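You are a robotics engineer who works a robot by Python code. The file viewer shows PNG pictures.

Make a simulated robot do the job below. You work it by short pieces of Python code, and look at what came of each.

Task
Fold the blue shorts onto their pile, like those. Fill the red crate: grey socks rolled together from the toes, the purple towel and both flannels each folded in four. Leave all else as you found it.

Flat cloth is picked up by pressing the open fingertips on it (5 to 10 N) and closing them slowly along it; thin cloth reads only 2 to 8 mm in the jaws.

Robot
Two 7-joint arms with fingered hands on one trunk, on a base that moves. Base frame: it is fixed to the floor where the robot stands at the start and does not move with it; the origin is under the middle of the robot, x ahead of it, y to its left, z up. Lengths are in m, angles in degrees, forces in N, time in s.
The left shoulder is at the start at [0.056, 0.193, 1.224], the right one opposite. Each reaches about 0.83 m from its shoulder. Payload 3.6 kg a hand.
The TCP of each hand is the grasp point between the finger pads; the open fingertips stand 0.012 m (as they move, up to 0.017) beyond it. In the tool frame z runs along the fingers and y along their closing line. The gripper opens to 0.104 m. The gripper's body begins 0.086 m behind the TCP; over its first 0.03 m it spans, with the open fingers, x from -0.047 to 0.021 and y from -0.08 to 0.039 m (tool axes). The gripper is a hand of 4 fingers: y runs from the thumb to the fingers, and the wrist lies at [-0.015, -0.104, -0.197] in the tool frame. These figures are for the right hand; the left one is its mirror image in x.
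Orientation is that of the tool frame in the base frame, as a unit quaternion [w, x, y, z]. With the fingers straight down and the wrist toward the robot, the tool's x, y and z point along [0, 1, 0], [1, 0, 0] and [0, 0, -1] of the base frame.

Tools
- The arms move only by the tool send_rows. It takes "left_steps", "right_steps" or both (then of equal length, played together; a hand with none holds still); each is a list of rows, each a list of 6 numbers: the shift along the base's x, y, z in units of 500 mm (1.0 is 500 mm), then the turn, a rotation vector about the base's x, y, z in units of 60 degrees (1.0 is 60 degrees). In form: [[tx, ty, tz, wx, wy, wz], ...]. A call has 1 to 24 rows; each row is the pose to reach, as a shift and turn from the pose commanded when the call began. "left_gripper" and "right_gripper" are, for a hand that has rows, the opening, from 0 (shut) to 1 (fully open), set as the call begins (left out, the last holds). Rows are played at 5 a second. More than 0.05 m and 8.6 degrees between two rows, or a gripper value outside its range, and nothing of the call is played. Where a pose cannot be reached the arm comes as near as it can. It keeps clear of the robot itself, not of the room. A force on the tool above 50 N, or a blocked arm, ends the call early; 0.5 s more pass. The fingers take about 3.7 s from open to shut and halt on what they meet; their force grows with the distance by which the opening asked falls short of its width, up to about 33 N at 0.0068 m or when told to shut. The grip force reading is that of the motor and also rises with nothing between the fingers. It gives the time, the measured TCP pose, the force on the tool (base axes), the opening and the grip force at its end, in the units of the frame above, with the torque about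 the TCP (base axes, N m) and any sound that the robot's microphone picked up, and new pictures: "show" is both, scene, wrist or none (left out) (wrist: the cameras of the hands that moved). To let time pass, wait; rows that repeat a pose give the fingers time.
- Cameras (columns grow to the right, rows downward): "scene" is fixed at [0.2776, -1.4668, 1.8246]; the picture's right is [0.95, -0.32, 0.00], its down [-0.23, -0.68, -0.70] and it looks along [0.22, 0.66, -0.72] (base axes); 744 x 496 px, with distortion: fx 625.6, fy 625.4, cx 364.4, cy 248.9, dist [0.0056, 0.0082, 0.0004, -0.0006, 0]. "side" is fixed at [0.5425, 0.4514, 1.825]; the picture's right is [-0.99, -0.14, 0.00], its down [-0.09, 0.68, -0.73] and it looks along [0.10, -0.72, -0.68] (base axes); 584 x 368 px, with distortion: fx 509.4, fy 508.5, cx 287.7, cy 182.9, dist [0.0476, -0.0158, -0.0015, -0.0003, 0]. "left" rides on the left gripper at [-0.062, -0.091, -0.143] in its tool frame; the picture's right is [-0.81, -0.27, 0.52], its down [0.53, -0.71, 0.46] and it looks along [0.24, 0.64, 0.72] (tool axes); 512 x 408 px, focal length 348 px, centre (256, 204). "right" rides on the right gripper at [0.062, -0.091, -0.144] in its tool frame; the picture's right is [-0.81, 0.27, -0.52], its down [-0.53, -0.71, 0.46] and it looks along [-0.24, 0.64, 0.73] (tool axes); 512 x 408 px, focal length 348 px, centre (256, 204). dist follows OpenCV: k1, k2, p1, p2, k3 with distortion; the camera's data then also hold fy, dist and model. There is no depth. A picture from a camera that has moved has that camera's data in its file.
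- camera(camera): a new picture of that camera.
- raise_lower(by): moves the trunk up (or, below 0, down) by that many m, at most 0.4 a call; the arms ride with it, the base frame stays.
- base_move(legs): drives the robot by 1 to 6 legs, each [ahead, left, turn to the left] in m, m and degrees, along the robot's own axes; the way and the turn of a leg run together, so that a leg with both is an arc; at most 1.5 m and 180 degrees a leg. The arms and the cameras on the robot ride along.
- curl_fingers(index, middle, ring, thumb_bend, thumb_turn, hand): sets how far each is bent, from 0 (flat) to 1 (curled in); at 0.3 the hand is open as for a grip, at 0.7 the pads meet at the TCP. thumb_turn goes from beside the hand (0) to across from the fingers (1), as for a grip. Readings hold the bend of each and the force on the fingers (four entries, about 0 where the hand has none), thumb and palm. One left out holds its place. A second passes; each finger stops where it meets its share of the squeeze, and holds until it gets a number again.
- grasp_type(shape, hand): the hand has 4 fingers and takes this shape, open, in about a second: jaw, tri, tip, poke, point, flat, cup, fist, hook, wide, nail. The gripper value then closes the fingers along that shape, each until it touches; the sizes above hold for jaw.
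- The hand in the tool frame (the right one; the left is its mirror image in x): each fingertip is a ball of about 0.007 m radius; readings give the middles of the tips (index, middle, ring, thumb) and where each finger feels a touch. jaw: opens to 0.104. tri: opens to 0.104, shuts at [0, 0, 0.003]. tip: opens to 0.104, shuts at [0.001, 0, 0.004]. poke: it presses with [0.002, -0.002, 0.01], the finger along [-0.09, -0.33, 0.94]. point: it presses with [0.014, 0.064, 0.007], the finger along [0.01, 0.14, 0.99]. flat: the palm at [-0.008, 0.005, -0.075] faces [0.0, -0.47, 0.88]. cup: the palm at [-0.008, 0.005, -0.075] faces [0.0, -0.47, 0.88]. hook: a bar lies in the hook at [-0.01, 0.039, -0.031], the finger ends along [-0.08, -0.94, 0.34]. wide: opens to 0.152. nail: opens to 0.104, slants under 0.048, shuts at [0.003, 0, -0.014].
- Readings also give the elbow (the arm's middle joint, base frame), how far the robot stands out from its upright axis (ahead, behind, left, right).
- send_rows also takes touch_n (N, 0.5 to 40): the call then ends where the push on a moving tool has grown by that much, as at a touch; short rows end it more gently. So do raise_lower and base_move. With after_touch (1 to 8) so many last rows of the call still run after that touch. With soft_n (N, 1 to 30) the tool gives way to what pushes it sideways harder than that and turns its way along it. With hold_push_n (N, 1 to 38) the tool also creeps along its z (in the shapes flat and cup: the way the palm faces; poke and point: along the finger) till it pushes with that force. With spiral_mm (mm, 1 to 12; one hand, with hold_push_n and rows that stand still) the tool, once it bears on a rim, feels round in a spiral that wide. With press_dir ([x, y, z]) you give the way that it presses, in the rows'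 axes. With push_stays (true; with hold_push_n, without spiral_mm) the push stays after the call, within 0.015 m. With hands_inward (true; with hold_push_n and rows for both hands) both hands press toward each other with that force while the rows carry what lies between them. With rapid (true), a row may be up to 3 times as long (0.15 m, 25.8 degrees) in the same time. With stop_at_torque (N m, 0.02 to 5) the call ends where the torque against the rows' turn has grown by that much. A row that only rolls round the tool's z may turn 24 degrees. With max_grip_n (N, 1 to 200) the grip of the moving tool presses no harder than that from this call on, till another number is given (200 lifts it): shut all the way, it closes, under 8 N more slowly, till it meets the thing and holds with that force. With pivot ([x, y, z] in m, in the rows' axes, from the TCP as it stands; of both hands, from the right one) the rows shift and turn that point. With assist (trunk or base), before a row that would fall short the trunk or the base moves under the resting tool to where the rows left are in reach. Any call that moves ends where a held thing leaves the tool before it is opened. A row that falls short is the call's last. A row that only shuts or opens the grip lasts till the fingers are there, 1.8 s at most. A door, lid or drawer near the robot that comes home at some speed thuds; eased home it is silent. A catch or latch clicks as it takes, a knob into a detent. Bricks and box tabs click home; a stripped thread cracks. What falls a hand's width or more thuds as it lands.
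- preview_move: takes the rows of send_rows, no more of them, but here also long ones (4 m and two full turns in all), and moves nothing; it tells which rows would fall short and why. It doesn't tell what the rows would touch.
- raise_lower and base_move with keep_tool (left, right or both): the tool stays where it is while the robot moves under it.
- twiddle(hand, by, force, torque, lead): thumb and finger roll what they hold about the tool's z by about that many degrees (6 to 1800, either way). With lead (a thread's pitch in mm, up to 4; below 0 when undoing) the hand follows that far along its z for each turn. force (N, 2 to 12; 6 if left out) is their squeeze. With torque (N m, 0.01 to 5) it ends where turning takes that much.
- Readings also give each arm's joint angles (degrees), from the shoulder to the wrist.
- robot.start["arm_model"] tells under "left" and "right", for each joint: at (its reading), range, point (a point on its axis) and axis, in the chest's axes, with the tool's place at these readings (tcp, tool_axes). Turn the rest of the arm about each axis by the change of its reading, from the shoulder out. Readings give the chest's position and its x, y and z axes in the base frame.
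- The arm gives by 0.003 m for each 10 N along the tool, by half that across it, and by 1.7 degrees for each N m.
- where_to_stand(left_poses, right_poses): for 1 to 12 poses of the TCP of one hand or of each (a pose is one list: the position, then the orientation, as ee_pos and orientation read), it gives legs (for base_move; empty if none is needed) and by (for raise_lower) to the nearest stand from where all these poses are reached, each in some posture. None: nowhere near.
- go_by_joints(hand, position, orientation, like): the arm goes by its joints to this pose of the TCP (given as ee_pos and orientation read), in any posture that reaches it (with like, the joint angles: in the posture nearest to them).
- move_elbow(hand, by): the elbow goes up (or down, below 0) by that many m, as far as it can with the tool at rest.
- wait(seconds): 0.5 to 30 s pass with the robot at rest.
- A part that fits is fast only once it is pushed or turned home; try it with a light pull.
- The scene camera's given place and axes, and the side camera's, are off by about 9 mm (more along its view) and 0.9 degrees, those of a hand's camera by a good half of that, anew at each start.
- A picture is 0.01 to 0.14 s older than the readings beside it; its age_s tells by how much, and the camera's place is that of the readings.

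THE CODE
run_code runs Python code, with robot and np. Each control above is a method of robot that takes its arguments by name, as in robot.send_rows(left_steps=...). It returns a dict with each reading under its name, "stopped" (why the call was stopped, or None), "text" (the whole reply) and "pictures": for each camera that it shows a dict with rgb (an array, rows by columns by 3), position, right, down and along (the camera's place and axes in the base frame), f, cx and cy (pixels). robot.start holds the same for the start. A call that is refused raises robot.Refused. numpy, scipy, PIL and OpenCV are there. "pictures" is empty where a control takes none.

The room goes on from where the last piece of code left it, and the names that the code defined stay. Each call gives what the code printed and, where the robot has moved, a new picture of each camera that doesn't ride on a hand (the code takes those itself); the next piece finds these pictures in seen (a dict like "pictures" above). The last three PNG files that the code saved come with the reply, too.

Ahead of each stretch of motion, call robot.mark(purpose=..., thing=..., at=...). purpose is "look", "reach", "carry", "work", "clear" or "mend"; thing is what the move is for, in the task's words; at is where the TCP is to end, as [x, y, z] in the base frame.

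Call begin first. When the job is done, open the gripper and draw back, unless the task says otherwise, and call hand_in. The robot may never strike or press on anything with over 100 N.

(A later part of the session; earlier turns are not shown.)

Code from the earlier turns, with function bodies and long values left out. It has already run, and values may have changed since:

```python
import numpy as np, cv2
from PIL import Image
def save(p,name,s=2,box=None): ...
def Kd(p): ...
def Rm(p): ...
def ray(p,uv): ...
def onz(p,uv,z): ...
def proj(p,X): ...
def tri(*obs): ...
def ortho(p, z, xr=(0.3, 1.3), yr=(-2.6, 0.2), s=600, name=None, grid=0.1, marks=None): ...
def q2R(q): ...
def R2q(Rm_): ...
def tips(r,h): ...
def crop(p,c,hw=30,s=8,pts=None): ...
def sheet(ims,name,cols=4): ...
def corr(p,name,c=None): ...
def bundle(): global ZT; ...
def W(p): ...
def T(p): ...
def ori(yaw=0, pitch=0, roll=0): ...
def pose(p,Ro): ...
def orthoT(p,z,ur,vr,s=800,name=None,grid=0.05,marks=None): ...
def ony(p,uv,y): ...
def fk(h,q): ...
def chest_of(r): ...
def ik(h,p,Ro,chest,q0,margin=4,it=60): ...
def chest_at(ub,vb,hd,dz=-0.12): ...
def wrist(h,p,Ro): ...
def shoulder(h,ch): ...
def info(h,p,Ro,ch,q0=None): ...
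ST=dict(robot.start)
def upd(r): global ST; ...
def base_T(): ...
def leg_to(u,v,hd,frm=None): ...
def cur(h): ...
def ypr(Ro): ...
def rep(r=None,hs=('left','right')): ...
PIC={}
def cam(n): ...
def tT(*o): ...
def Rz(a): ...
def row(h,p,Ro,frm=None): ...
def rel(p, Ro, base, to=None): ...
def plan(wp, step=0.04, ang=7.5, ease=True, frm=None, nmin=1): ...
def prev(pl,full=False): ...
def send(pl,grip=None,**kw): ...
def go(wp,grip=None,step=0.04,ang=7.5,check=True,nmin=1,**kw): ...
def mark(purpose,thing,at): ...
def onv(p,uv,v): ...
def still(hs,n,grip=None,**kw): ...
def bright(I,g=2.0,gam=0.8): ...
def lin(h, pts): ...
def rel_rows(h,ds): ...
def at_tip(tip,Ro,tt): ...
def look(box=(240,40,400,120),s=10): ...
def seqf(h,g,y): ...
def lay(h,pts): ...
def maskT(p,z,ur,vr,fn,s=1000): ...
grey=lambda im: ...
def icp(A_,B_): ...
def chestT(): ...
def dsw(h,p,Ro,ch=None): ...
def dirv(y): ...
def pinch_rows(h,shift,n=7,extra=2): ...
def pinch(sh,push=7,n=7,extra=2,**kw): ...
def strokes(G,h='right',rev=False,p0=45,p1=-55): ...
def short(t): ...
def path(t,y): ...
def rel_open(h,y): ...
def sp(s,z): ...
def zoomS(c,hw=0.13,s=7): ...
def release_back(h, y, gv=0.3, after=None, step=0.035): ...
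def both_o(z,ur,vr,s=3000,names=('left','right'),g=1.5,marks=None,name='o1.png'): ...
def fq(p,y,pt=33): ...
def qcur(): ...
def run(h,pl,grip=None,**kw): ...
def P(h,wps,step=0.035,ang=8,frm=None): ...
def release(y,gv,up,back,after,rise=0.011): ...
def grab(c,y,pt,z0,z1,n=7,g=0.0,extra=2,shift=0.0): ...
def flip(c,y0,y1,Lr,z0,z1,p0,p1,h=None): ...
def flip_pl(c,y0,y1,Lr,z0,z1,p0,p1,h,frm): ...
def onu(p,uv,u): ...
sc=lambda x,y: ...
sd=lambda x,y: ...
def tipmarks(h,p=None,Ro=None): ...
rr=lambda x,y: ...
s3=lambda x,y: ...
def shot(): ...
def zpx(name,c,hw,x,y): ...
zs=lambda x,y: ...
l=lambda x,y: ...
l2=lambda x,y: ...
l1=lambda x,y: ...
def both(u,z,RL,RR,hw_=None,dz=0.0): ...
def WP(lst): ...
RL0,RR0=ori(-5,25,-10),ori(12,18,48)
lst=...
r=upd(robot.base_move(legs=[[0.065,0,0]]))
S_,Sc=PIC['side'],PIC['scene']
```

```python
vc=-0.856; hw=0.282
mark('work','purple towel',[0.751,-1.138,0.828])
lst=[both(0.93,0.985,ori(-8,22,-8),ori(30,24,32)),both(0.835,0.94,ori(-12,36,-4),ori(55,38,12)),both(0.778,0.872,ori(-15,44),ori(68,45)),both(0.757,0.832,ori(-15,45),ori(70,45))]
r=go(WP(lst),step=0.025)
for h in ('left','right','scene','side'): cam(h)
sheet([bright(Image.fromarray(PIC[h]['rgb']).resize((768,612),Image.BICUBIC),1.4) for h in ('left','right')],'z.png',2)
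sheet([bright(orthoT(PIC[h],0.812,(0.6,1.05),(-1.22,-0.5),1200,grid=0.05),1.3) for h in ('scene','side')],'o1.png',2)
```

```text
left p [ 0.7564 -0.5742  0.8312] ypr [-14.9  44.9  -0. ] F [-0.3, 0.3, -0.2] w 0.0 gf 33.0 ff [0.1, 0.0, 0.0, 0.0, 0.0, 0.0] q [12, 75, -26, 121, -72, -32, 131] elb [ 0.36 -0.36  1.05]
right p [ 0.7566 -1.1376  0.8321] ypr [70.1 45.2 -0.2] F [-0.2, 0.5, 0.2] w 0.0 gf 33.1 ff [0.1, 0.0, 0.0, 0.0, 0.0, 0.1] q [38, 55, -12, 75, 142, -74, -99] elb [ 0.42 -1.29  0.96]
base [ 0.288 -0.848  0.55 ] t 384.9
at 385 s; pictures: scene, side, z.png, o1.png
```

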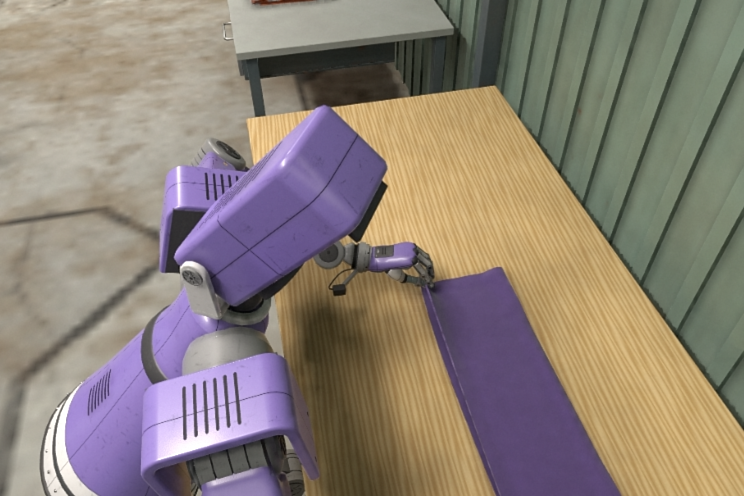

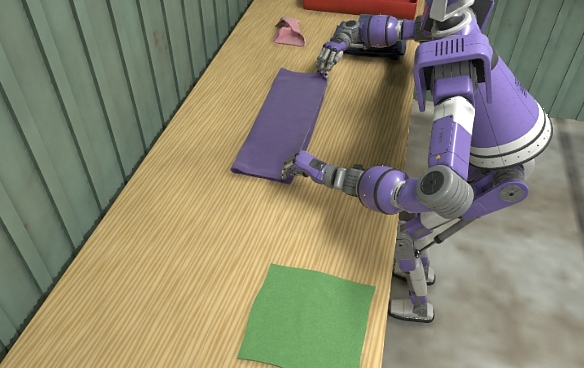

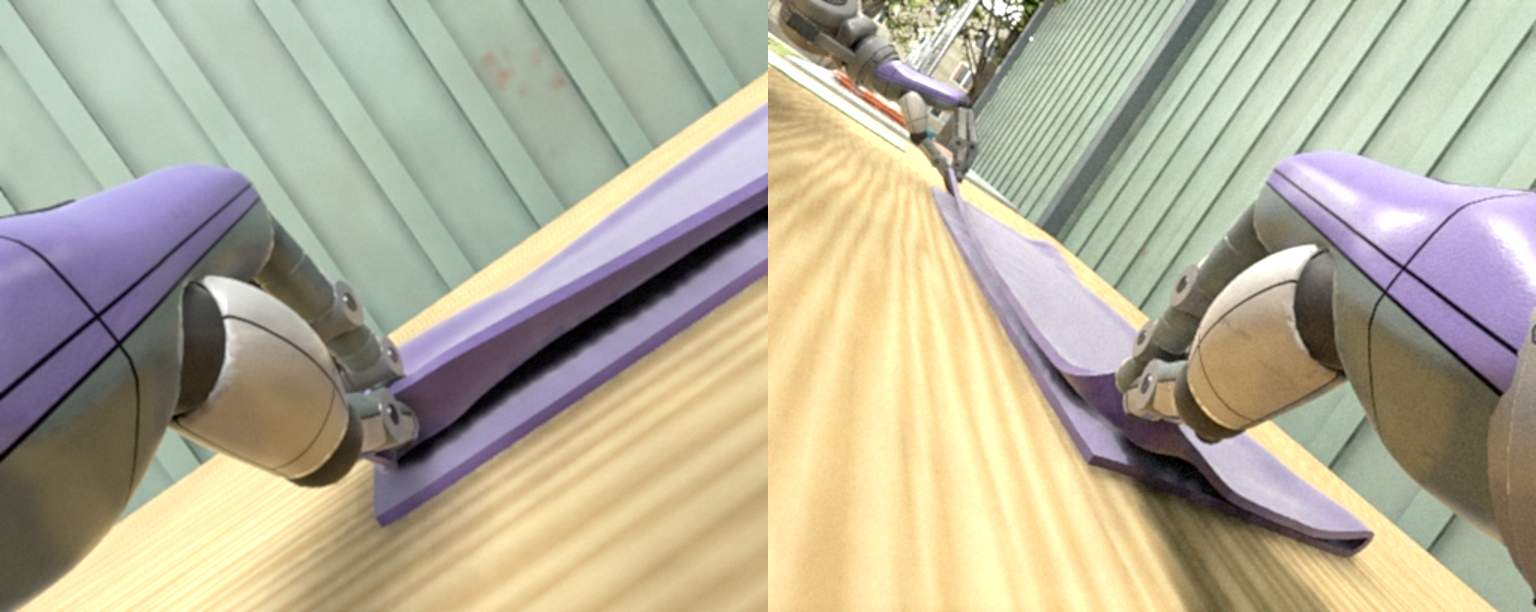

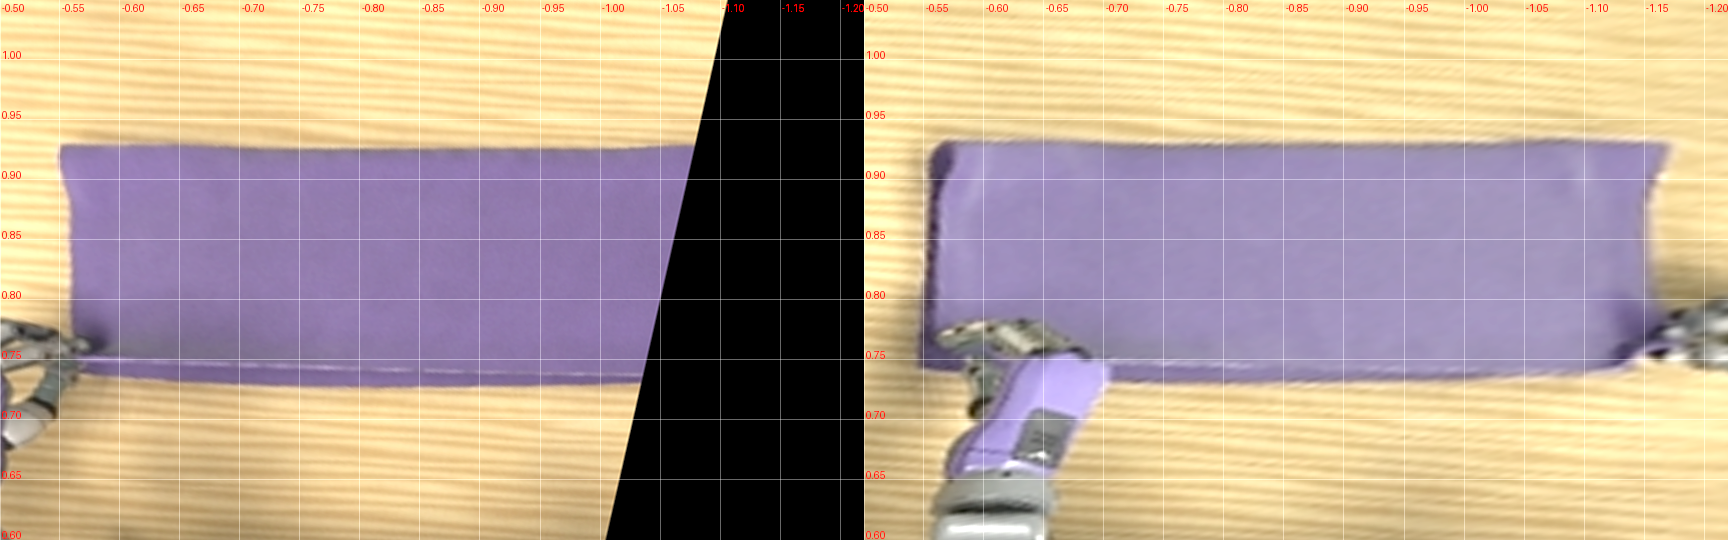

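```python
(pL,RL),(pR,RR)=cur('left'),cur('right')
r=go({'left':[(np.array([0.746,-0.572,0.827]),RL)],'right':[(np.array([0.750,-1.139,0.827]),RR)]},step=0.006)
(pL,RL),(pR,RR)=cur('left'),cur('right')
mark('clear','purple towel',[0.82,-0.87,0.90])
dL=-dirv(-15); dR=-dirv(50)
st=((0,0.002),(0.001,0.005),(0.004,0.008),(0.012,0.011),(0.024,0.016),(0.036,0.03))
p1={'left':[(pL+dL*a+[0,0,z],RL) for a,z in st],'right':[(pR+dR*a+[0,0,z],RR) for a,z in st]}
p2=plan({'left':[(np.array([0.71,-0.555,0.91]),ori(-25,35)),(np.array([0.72,-0.56,0.98]),ori(-50,15))],'right':[(np.array([0.745,-1.13,0.91]),ori(74,30)),(np.array([0.82,-0.90,0.915]),ori(88,4))]},0.04,8,frm={h:p1[h][-1] for h in p1})
pl={h:p1[h]+p2[h] for h in p1}; print(prev(pl))
```

```text
left p [ 0.7469 -0.5716  0.8274] ypr [-14.9  44.9  -0. ] F [0.0, -0.4, 0.0] w 0.0 gf 33.2 ff [0.0, 0.1, 0.1, 0.1, 0.0, 0.0] q [10, 77, -26, 122, -74, -34, 134] elb [ 0.35 -0.36  1.05]
right p [ 0.7512 -1.1391  0.8268] ypr [70.1 45.1 -0.1] F [-0.5, 0.5, 0.7] w 0.0 gf 33.0 ff [0.0, 0.0, 0.1, 0.1, 0.0, 0.0] q [37, 55, -12, 75, 142, -74, -100] elb [ 0.42 -1.29  0.96]
base [ 0.288 -0.848  0.55 ] t 386.2 
every row is in reach
at 386 s; pictures: scene, side
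```

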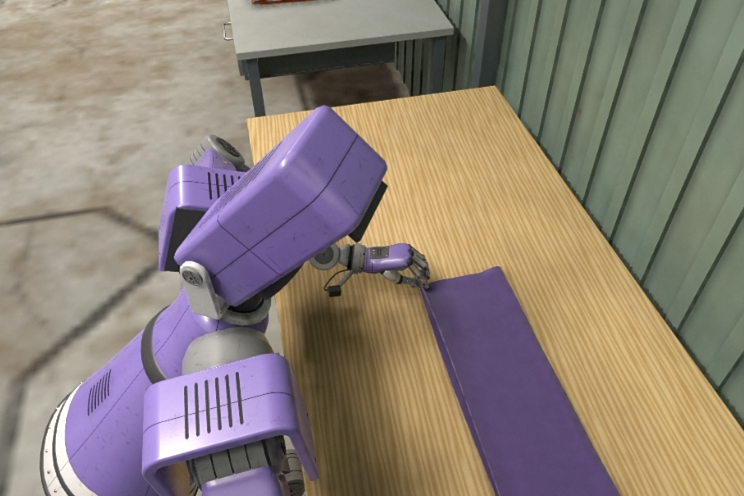

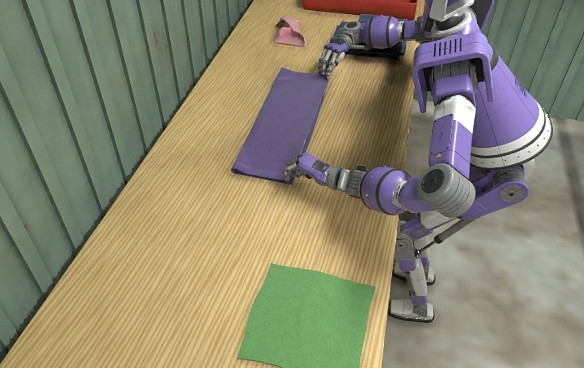

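```python
S_=cam('side'); bright(Image.fromarray(S_['rgb']).crop((305,0,425,85)).resize((1080,765),Image.LANCZOS),1.4).save('z0.png')
p1['right']=[(pR+np.array([-a,-a*0.25,z]),ori(70,45-dp)) for (a,z),dp in zip(st,(1,3,5,7,9,11))]
p2=plan({'left':[(np.array([0.71,-0.555,0.91]),ori(-25,35)),(np.array([0.72,-0.56,0.98]),ori(-50,15))],'right':[(np.array([0.745,-1.11,0.91]),ori(74,24)),(np.array([0.82,-0.90,0.915]),ori(88,4))]},0.04,8,frm={h:p1[h][-1] for h in p1})
pl={h:p1[h]+p2[h] for h in p1}; t=prev(pl); assert 'every row' in t,t
r=send(pl,grip={'left':0.28,'right':0.28}); rep(r)
for h in ('left','right','scene','side'): cam(h)
bright(Image.fromarray(PIC['side']['rgb']).crop((305,0,425,85)).resize((1080,765),Image.LANCZOS),1.4).save('z1.png')
sheet([bright(orthoT(PIC[h],0.812,(0.65,1.0),(-1.22,-0.5),1200,grid=0.05),1.3) for h in ('scene','side','left','right')],'o1.png',2)
```

```text
left p [ 0.7198 -0.5605  0.9809] ypr [-49.8  15.3  -0.1] F [-0.6, 0.3, 0.2] w 0.0297 gf 0.1 ff [0.0, 0.0, 0.1, 0.1, 0.0, 0.0] q [-47, 84, 78, 120, -62, 46, 143] elb [ 0.36 -0.34  1.13]
right p [ 0.8196 -0.9     0.915 ] ypr [88.   3.9  0.2] F [-0.7, 0.0, 0.4] w 0.0284 gf 0.0 ff [0.1, 0.1, 0.0, 0.0, 0.0, 0.0] q [89, 32, -48, 89, 90, -81, -42] elb [ 0.61 -1.19  1.01]
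base [ 0.288 -0.848  0.55 ] t 390.4
at 391 s; pictures: scene, side, z0.png, z1.png, o1.png
```

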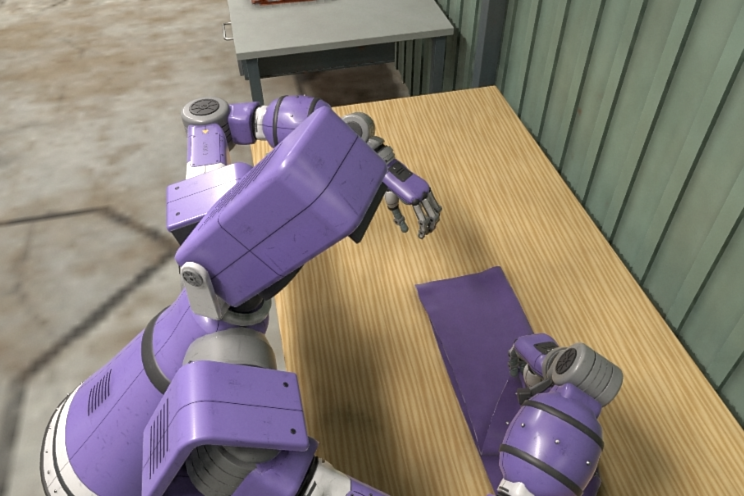

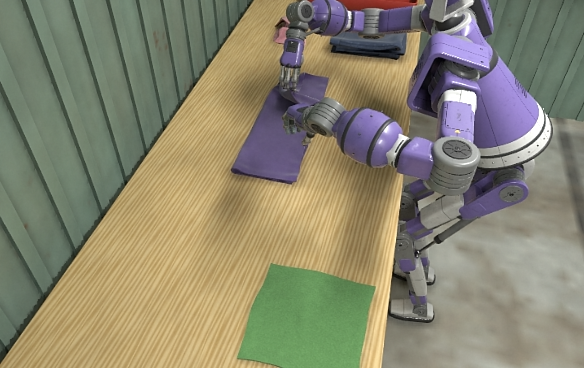

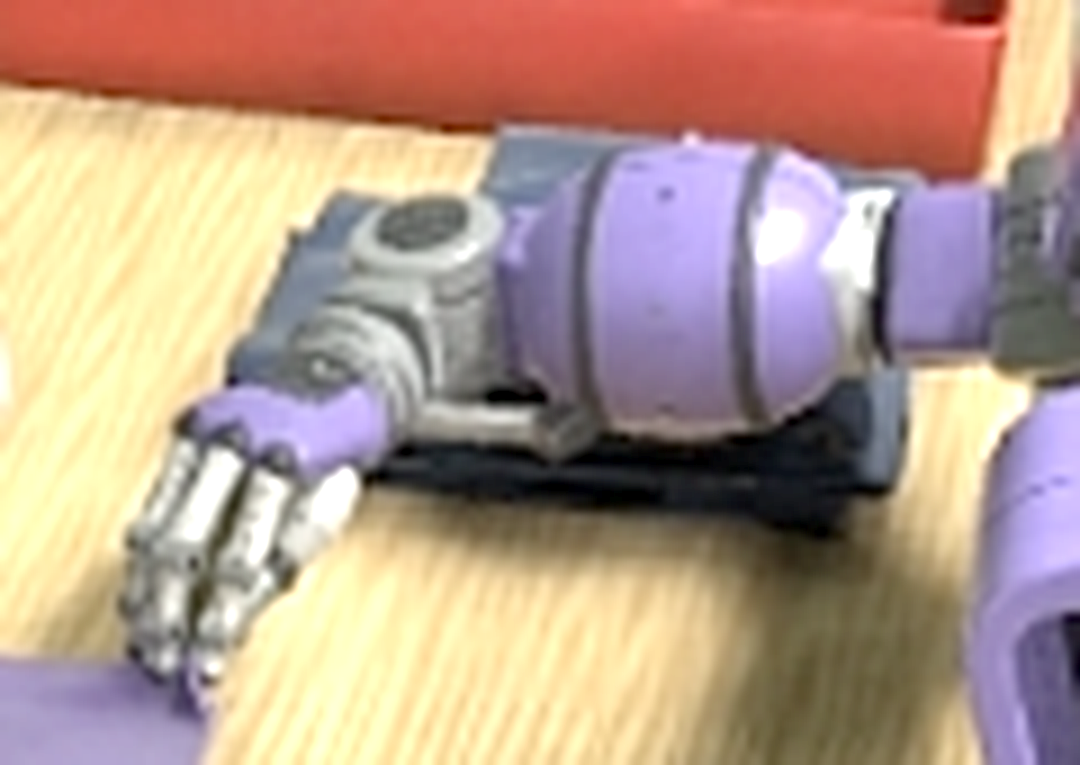

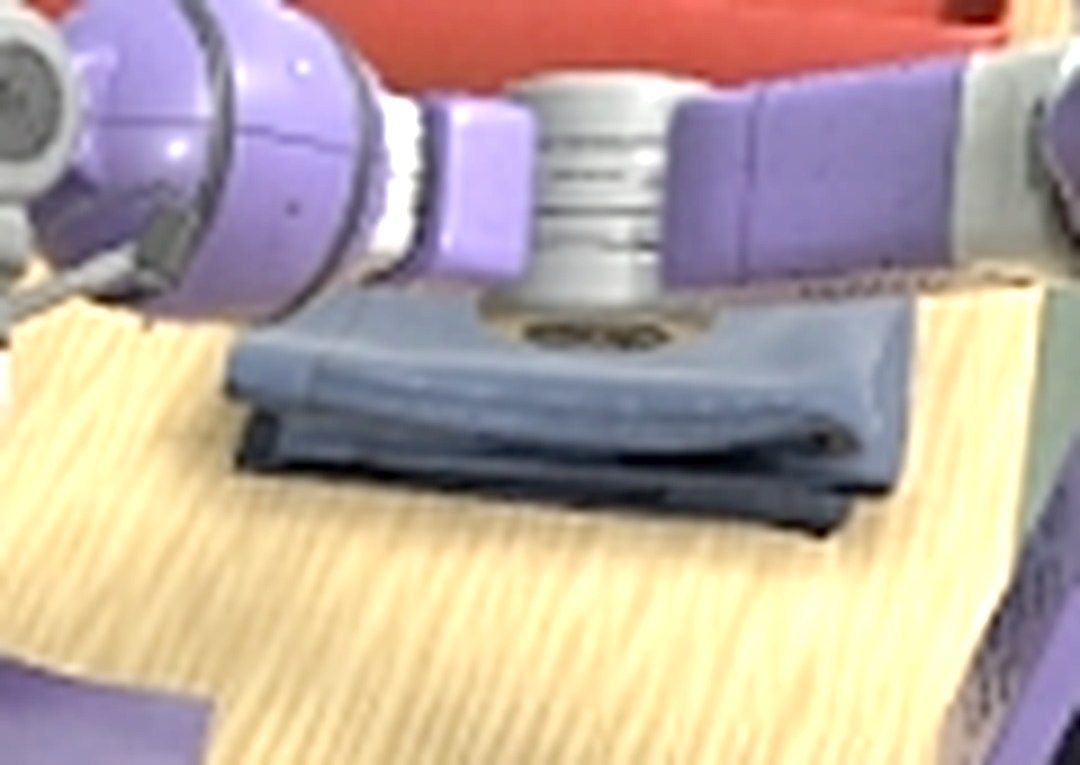

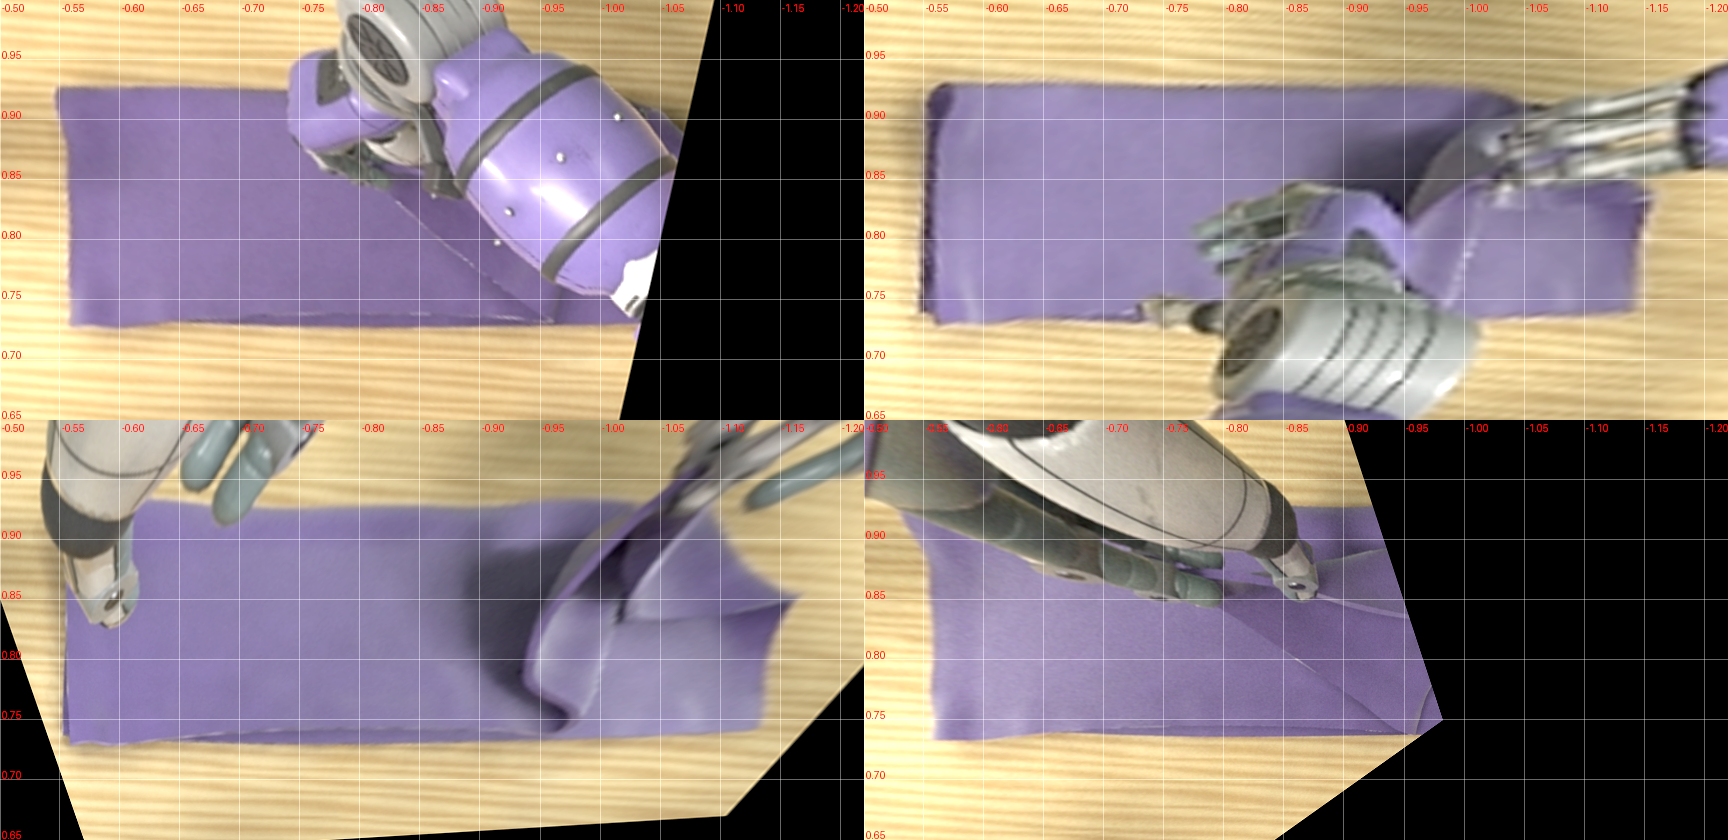

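```python
bright(Image.fromarray(PIC['right']['rgb']).resize((1024,816),Image.BICUBIC),1.7).save('right.png')
L_=PIC['left']; a=proj(L_,W(cur('right')[0])); print(a)
bright(Image.fromarray(L_['rgb']).crop((int(a[0])-60,max(0,int(a[1])-50),int(a[0])+110,int(a[1])+100)).resize((1105,975),Image.LANCZOS),1.5).save('z.png')
S_=PIC['side']; bright(Image.fromarray(S_['rgb']).crop((255,50,345,130)).resize((990,880),Image.LANCZOS),1.5).save('z2.png')
print(ST['right_fingertips'],ST['right_bend'])
```

```text
[340.3279  59.2198]
[[0.0063, 0.0214, 0.0043], [-0.0109, 0.0215, 0.0043], [-0.0266, 0.022, 0.0014], [-0.0007, -0.0229, 0.0025]] [0.59, 0.59, 0.59, 0.58, 1.0]
at 391 s; pictures: right.png, z.png, z2.png
```

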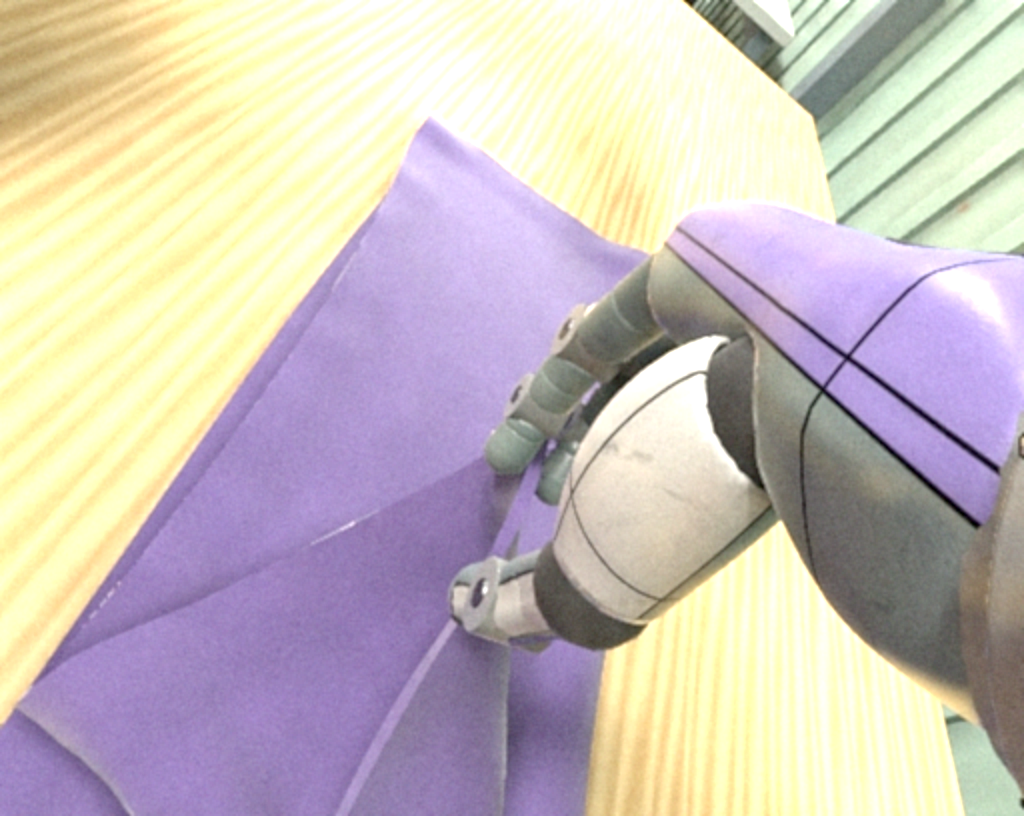

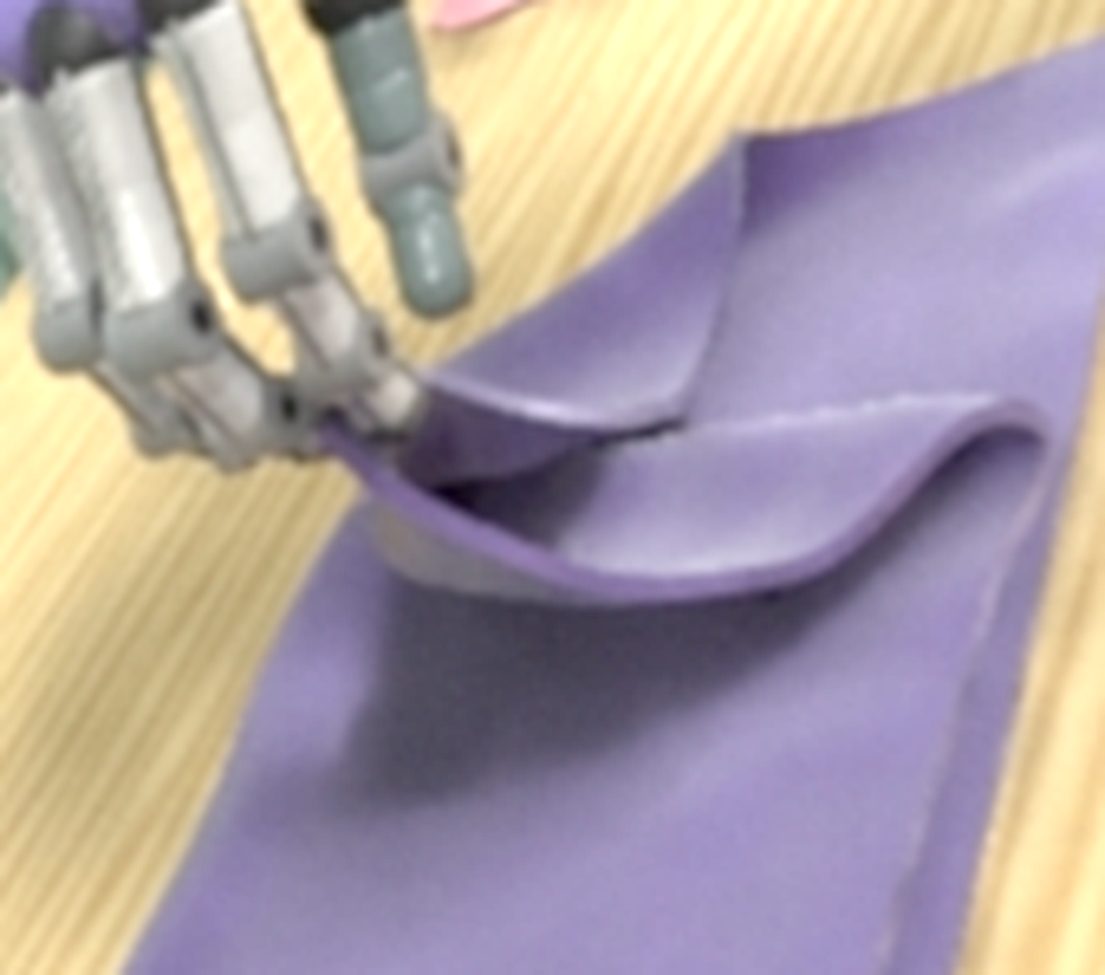

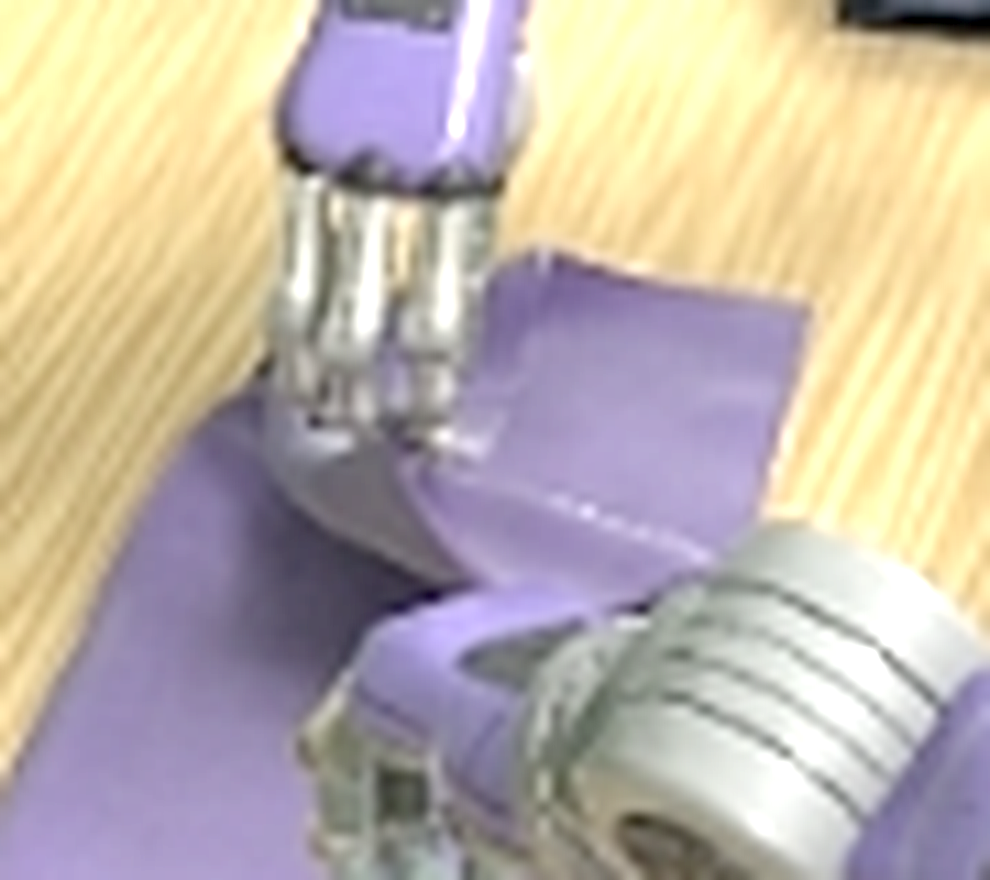

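```python
mark('mend','purple towel',[0.738,-1.178,0.832])
r=go({'right':[(np.array([0.835,-1.04,0.925]),ori(85,6)),(np.array([0.83,-1.17,0.905]),ori(78,8))]},step=0.025)
for h in ('left','right','scene','side'): cam(h)
S_=PIC['side']; bright(Image.fromarray(S_['rgb']).crop((255,30,345,110)).resize((990,880),Image.LANCZOS),1.5).save('z2.png')
L_=PIC['left']; bright(Image.fromarray(L_['rgb']).crop((290,0,460,150)).resize((1105,975),Image.LANCZOS),1.5).save('z.png')
bright(Image.fromarray(PIC['right']['rgb']).resize((1024,816),Image.BICUBIC),1.5).save('right.png')
```

```text
right p [ 0.8294 -1.1706  0.9055] ypr [77.9  8.1 -0.1] F [-0.4, 0.5, 0.2] w 0.0301 gf 0.0 ff [0.0, 0.0, 0.0, 0.1, 0.1, 0.0] q [81, 55, -34, 70, 105, -89, -72] elb [ 0.53 -1.29  1.04]
base [ 0.288 -0.848  0.55 ] t 393.5
at 394 s; pictures: scene, side, z2.png, z.png, right.png
```

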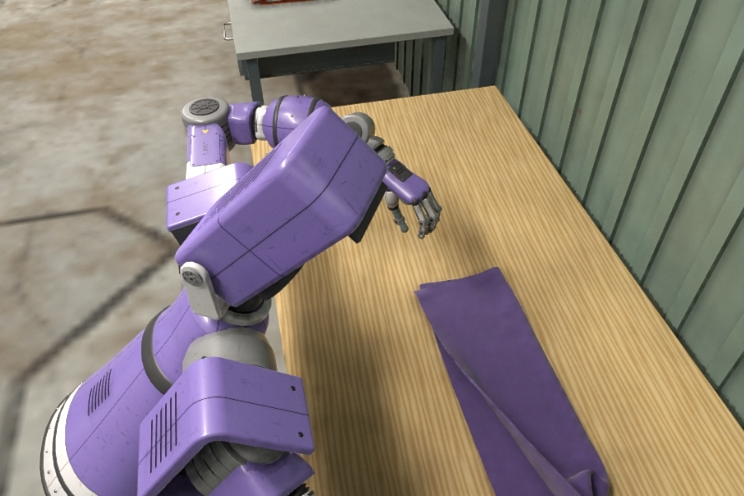

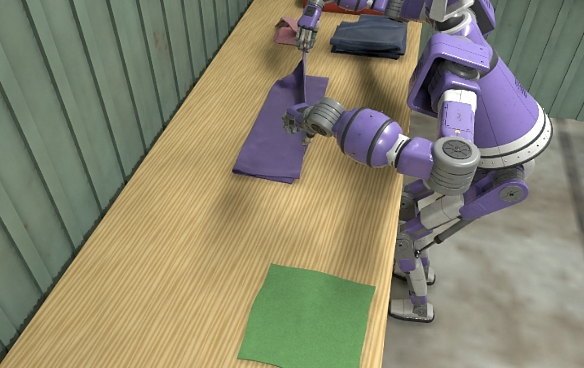

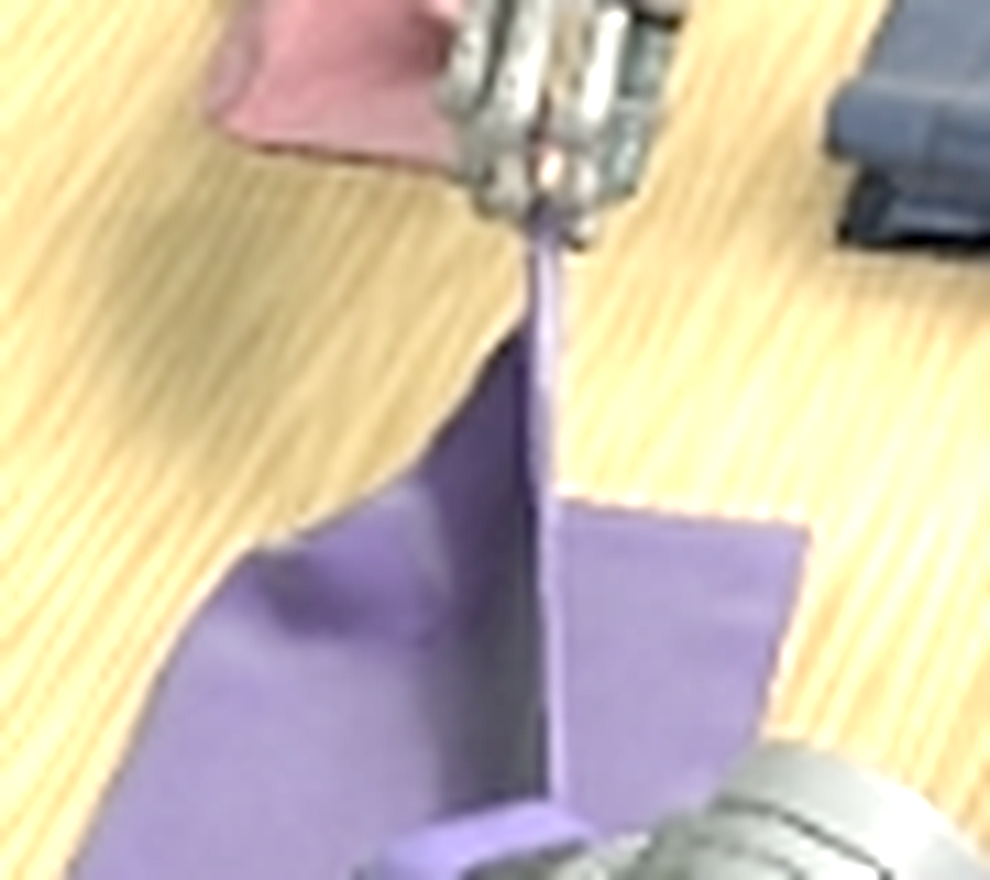

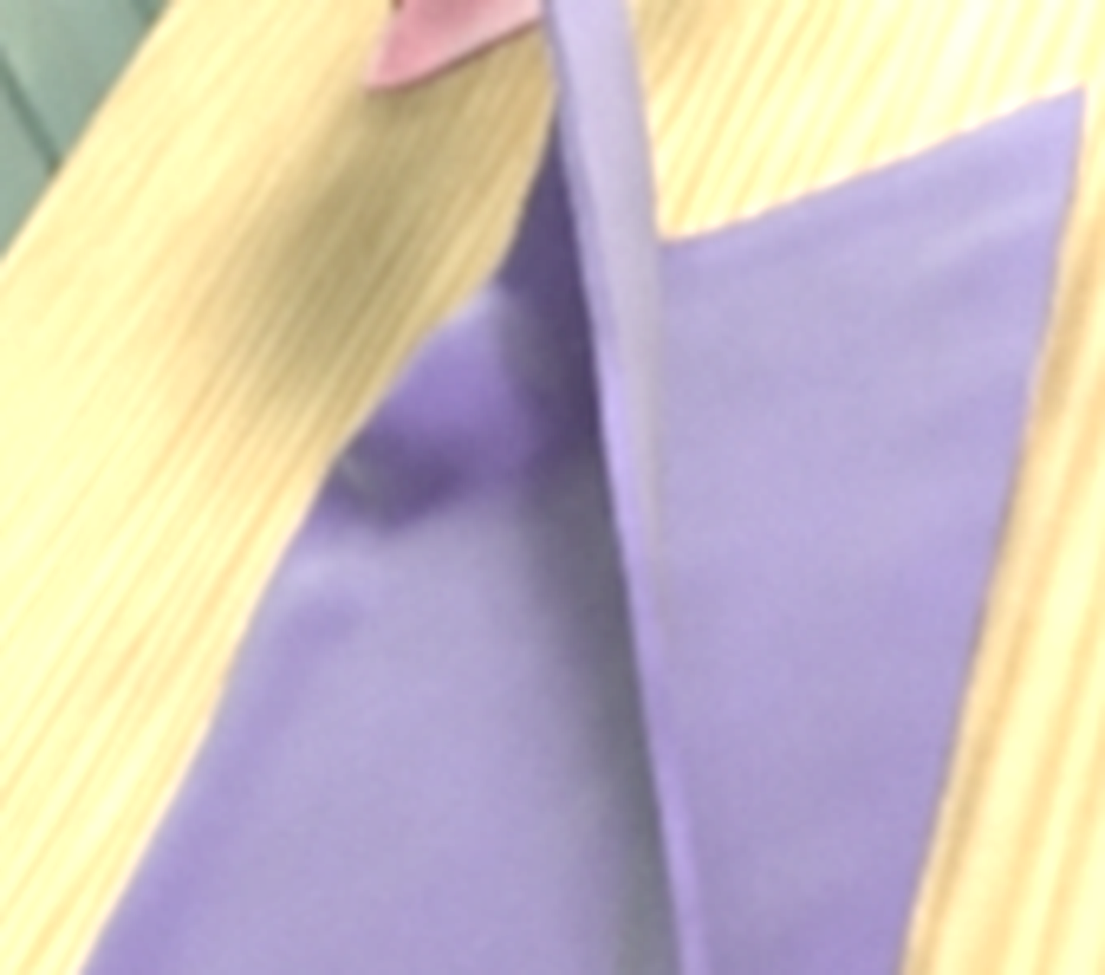

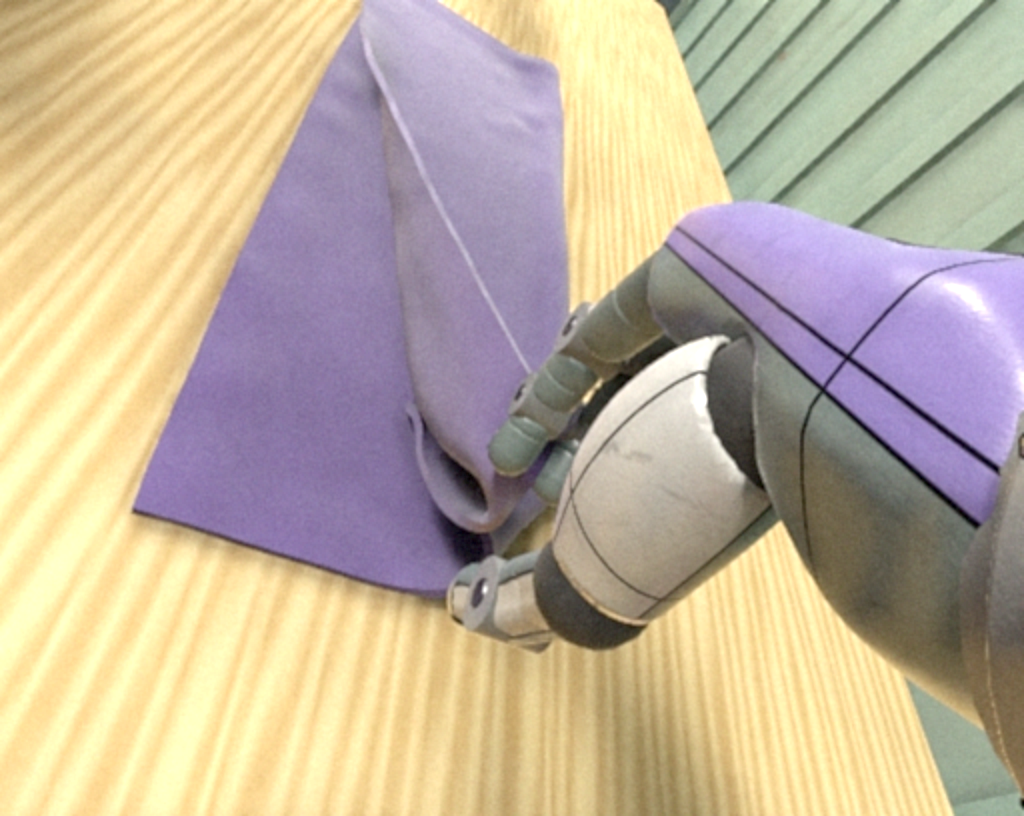

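```python
off=np.array([0.004,0.021,0]); Rq=ori(76,10)
r=go({'right':[(np.array([0.865,-1.115,0.985])-off,Rq),(np.array([0.905,-1.095,1.01])-off,Rq),(np.array([0.94,-1.10,0.975])-off,Rq)]},step=0.022)
for h in ('left','right','scene','side'): cam(h)
S_=PIC['side']; bright(Image.fromarray(S_['rgb']).crop((235,10,345,130)).resize((880,960),Image.LANCZOS),1.5).save('z2.png')
bright(Image.fromarray(PIC['left']['rgb']).resize((1024,816),Image.BICUBIC),1.4).save('left.png')
bright(Image.fromarray(PIC['right']['rgb']).resize((1024,816),Image.BICUBIC),1.5).save('right.png')
```

```text
right p [ 0.9364 -1.1207  0.9746] ypr [75.8  9.9 -0.2] F [-0.5, -0.3, 0.4] w 0.0306 gf 0.0 ff [0.0, 0.0, 0.0, 0.1, 0.1, 0.1] q [109, 33, -41, 32, 95, -95, -78] elb [ 0.64 -1.19  1.11]
base [ 0.288 -0.848  0.55 ] t 397.2
at 397 s; pictures: scene, side, z2.png, left.png, right.png
```

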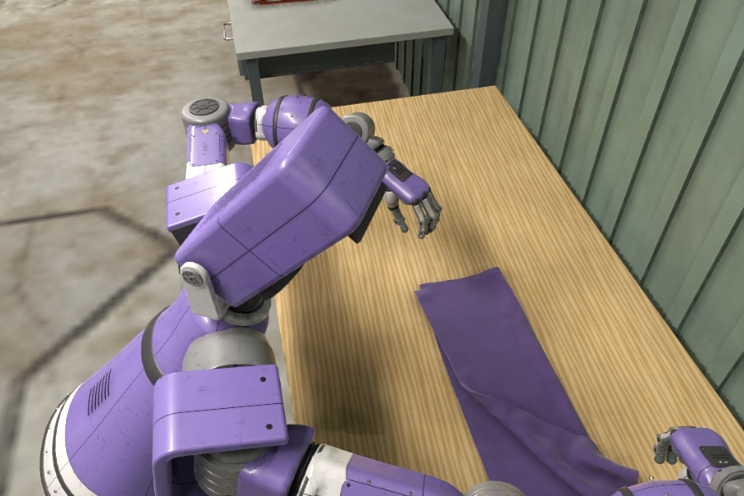

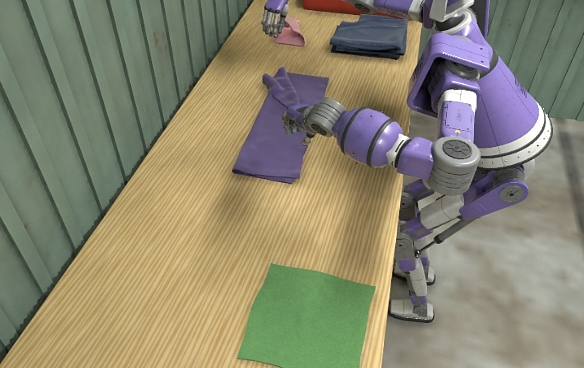

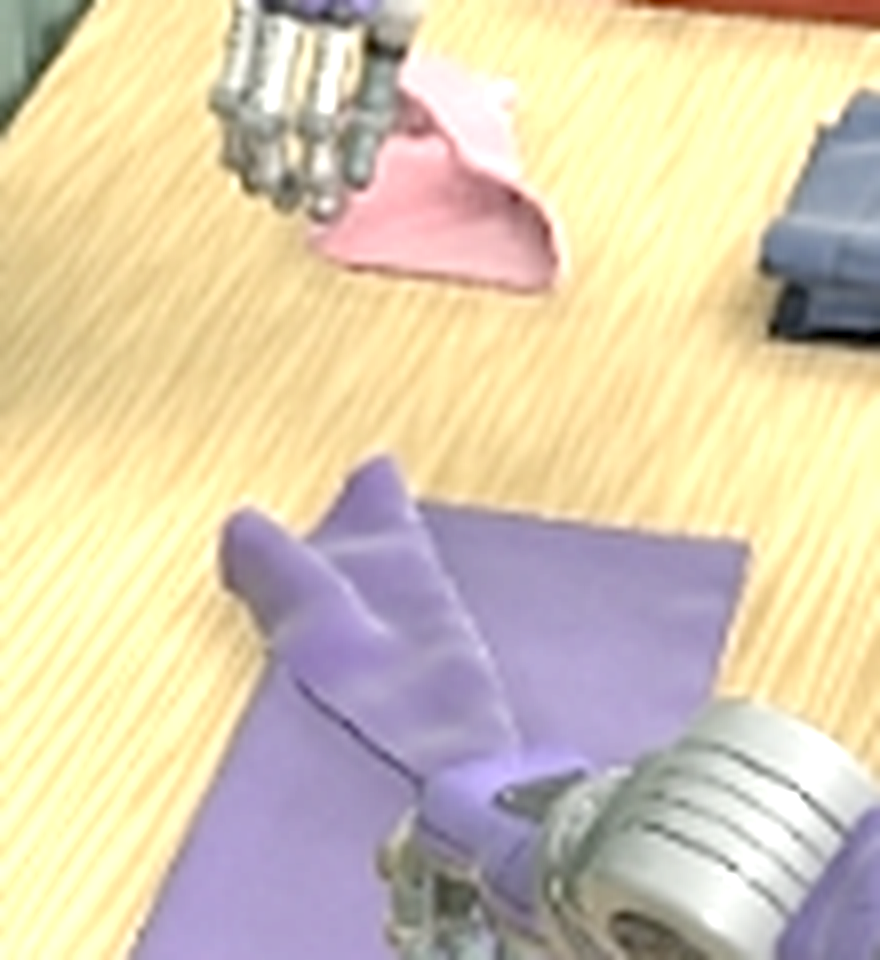

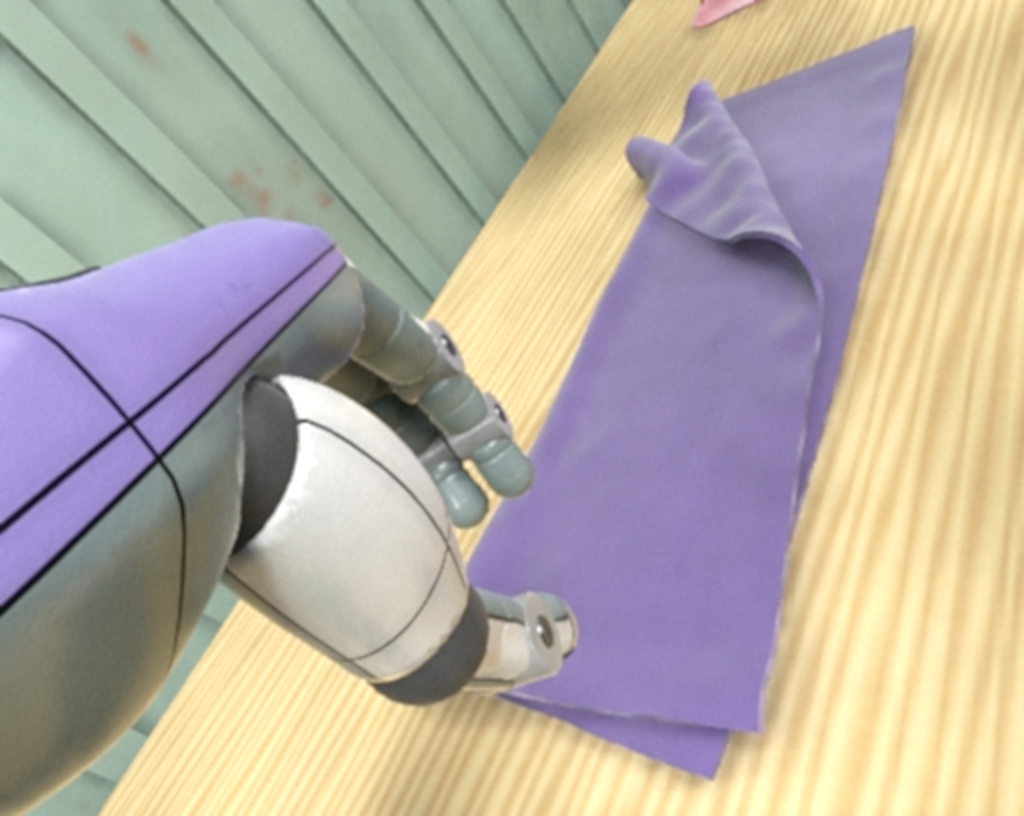

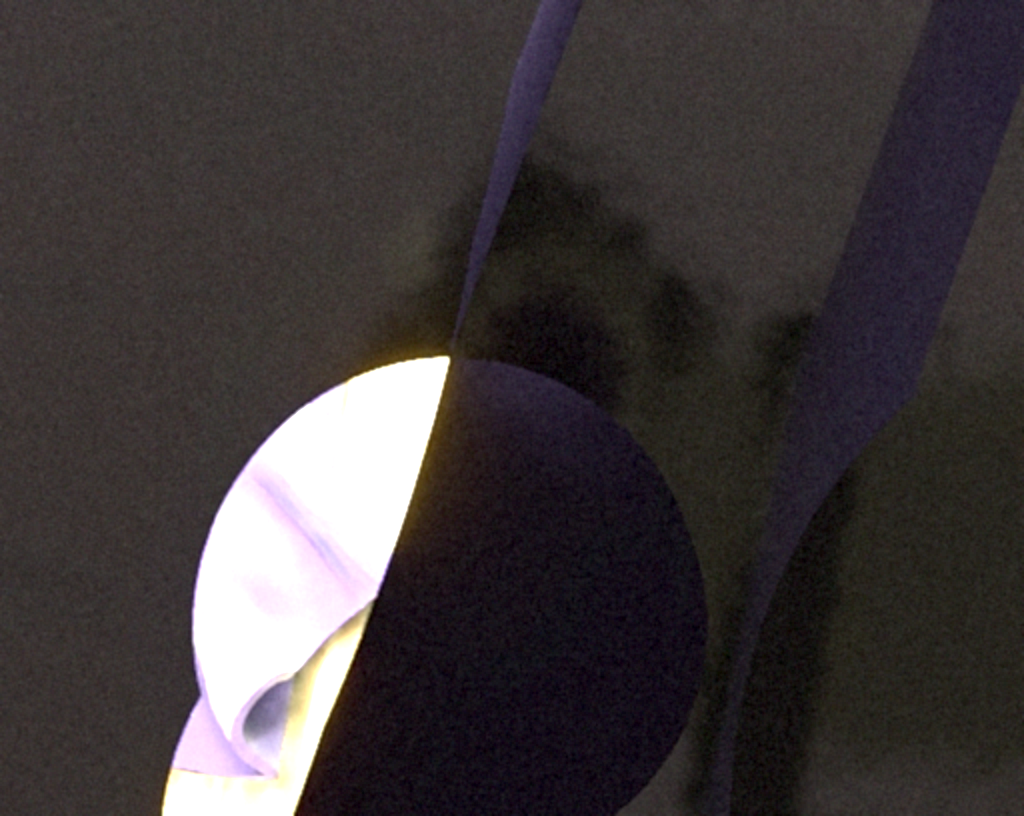

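```python
mark('mend','purple towel',[0.92,-1.15,0.90])
r=go({'right':[(np.array([0.935,-1.17,0.915]),ori(50,12))]},step=0.03)
for h in ('left','right','scene','side'): cam(h)
bright(Image.fromarray(PIC['right']['rgb']).resize((1280,1020),Image.BICUBIC),1.5).save('right.png')
L_=PIC['left']; bright(Image.fromarray(L_['rgb']).crop((295,20,425,140)).resize((1040,960),Image.LANCZOS),1.5).save('z.png')
sheet([bright(orthoT(PIC[h],0.82,(0.7,1.02),(-1.2,-0.8),1800,grid=0.02),1.3) for h in ('scene','side','left','right')],'o1.png',2)
```

```text
right p [ 0.935  -1.1699  0.915 ] ypr [50.3 11.8  0.3] F [-0.3, 0.1, 0.4] w 0.0306 gf 0.1 ff [0.1, 0.1, 0.0, 0.0, 0.0, 0.0] q [89, 47, -37, 58, 96, -71, -55] elb [ 0.57 -1.26  1.04]
base [ 0.288 -0.848  0.55 ] t 398.6
at 399 s; pictures: scene, side, right.png, z.png, o1.png
```

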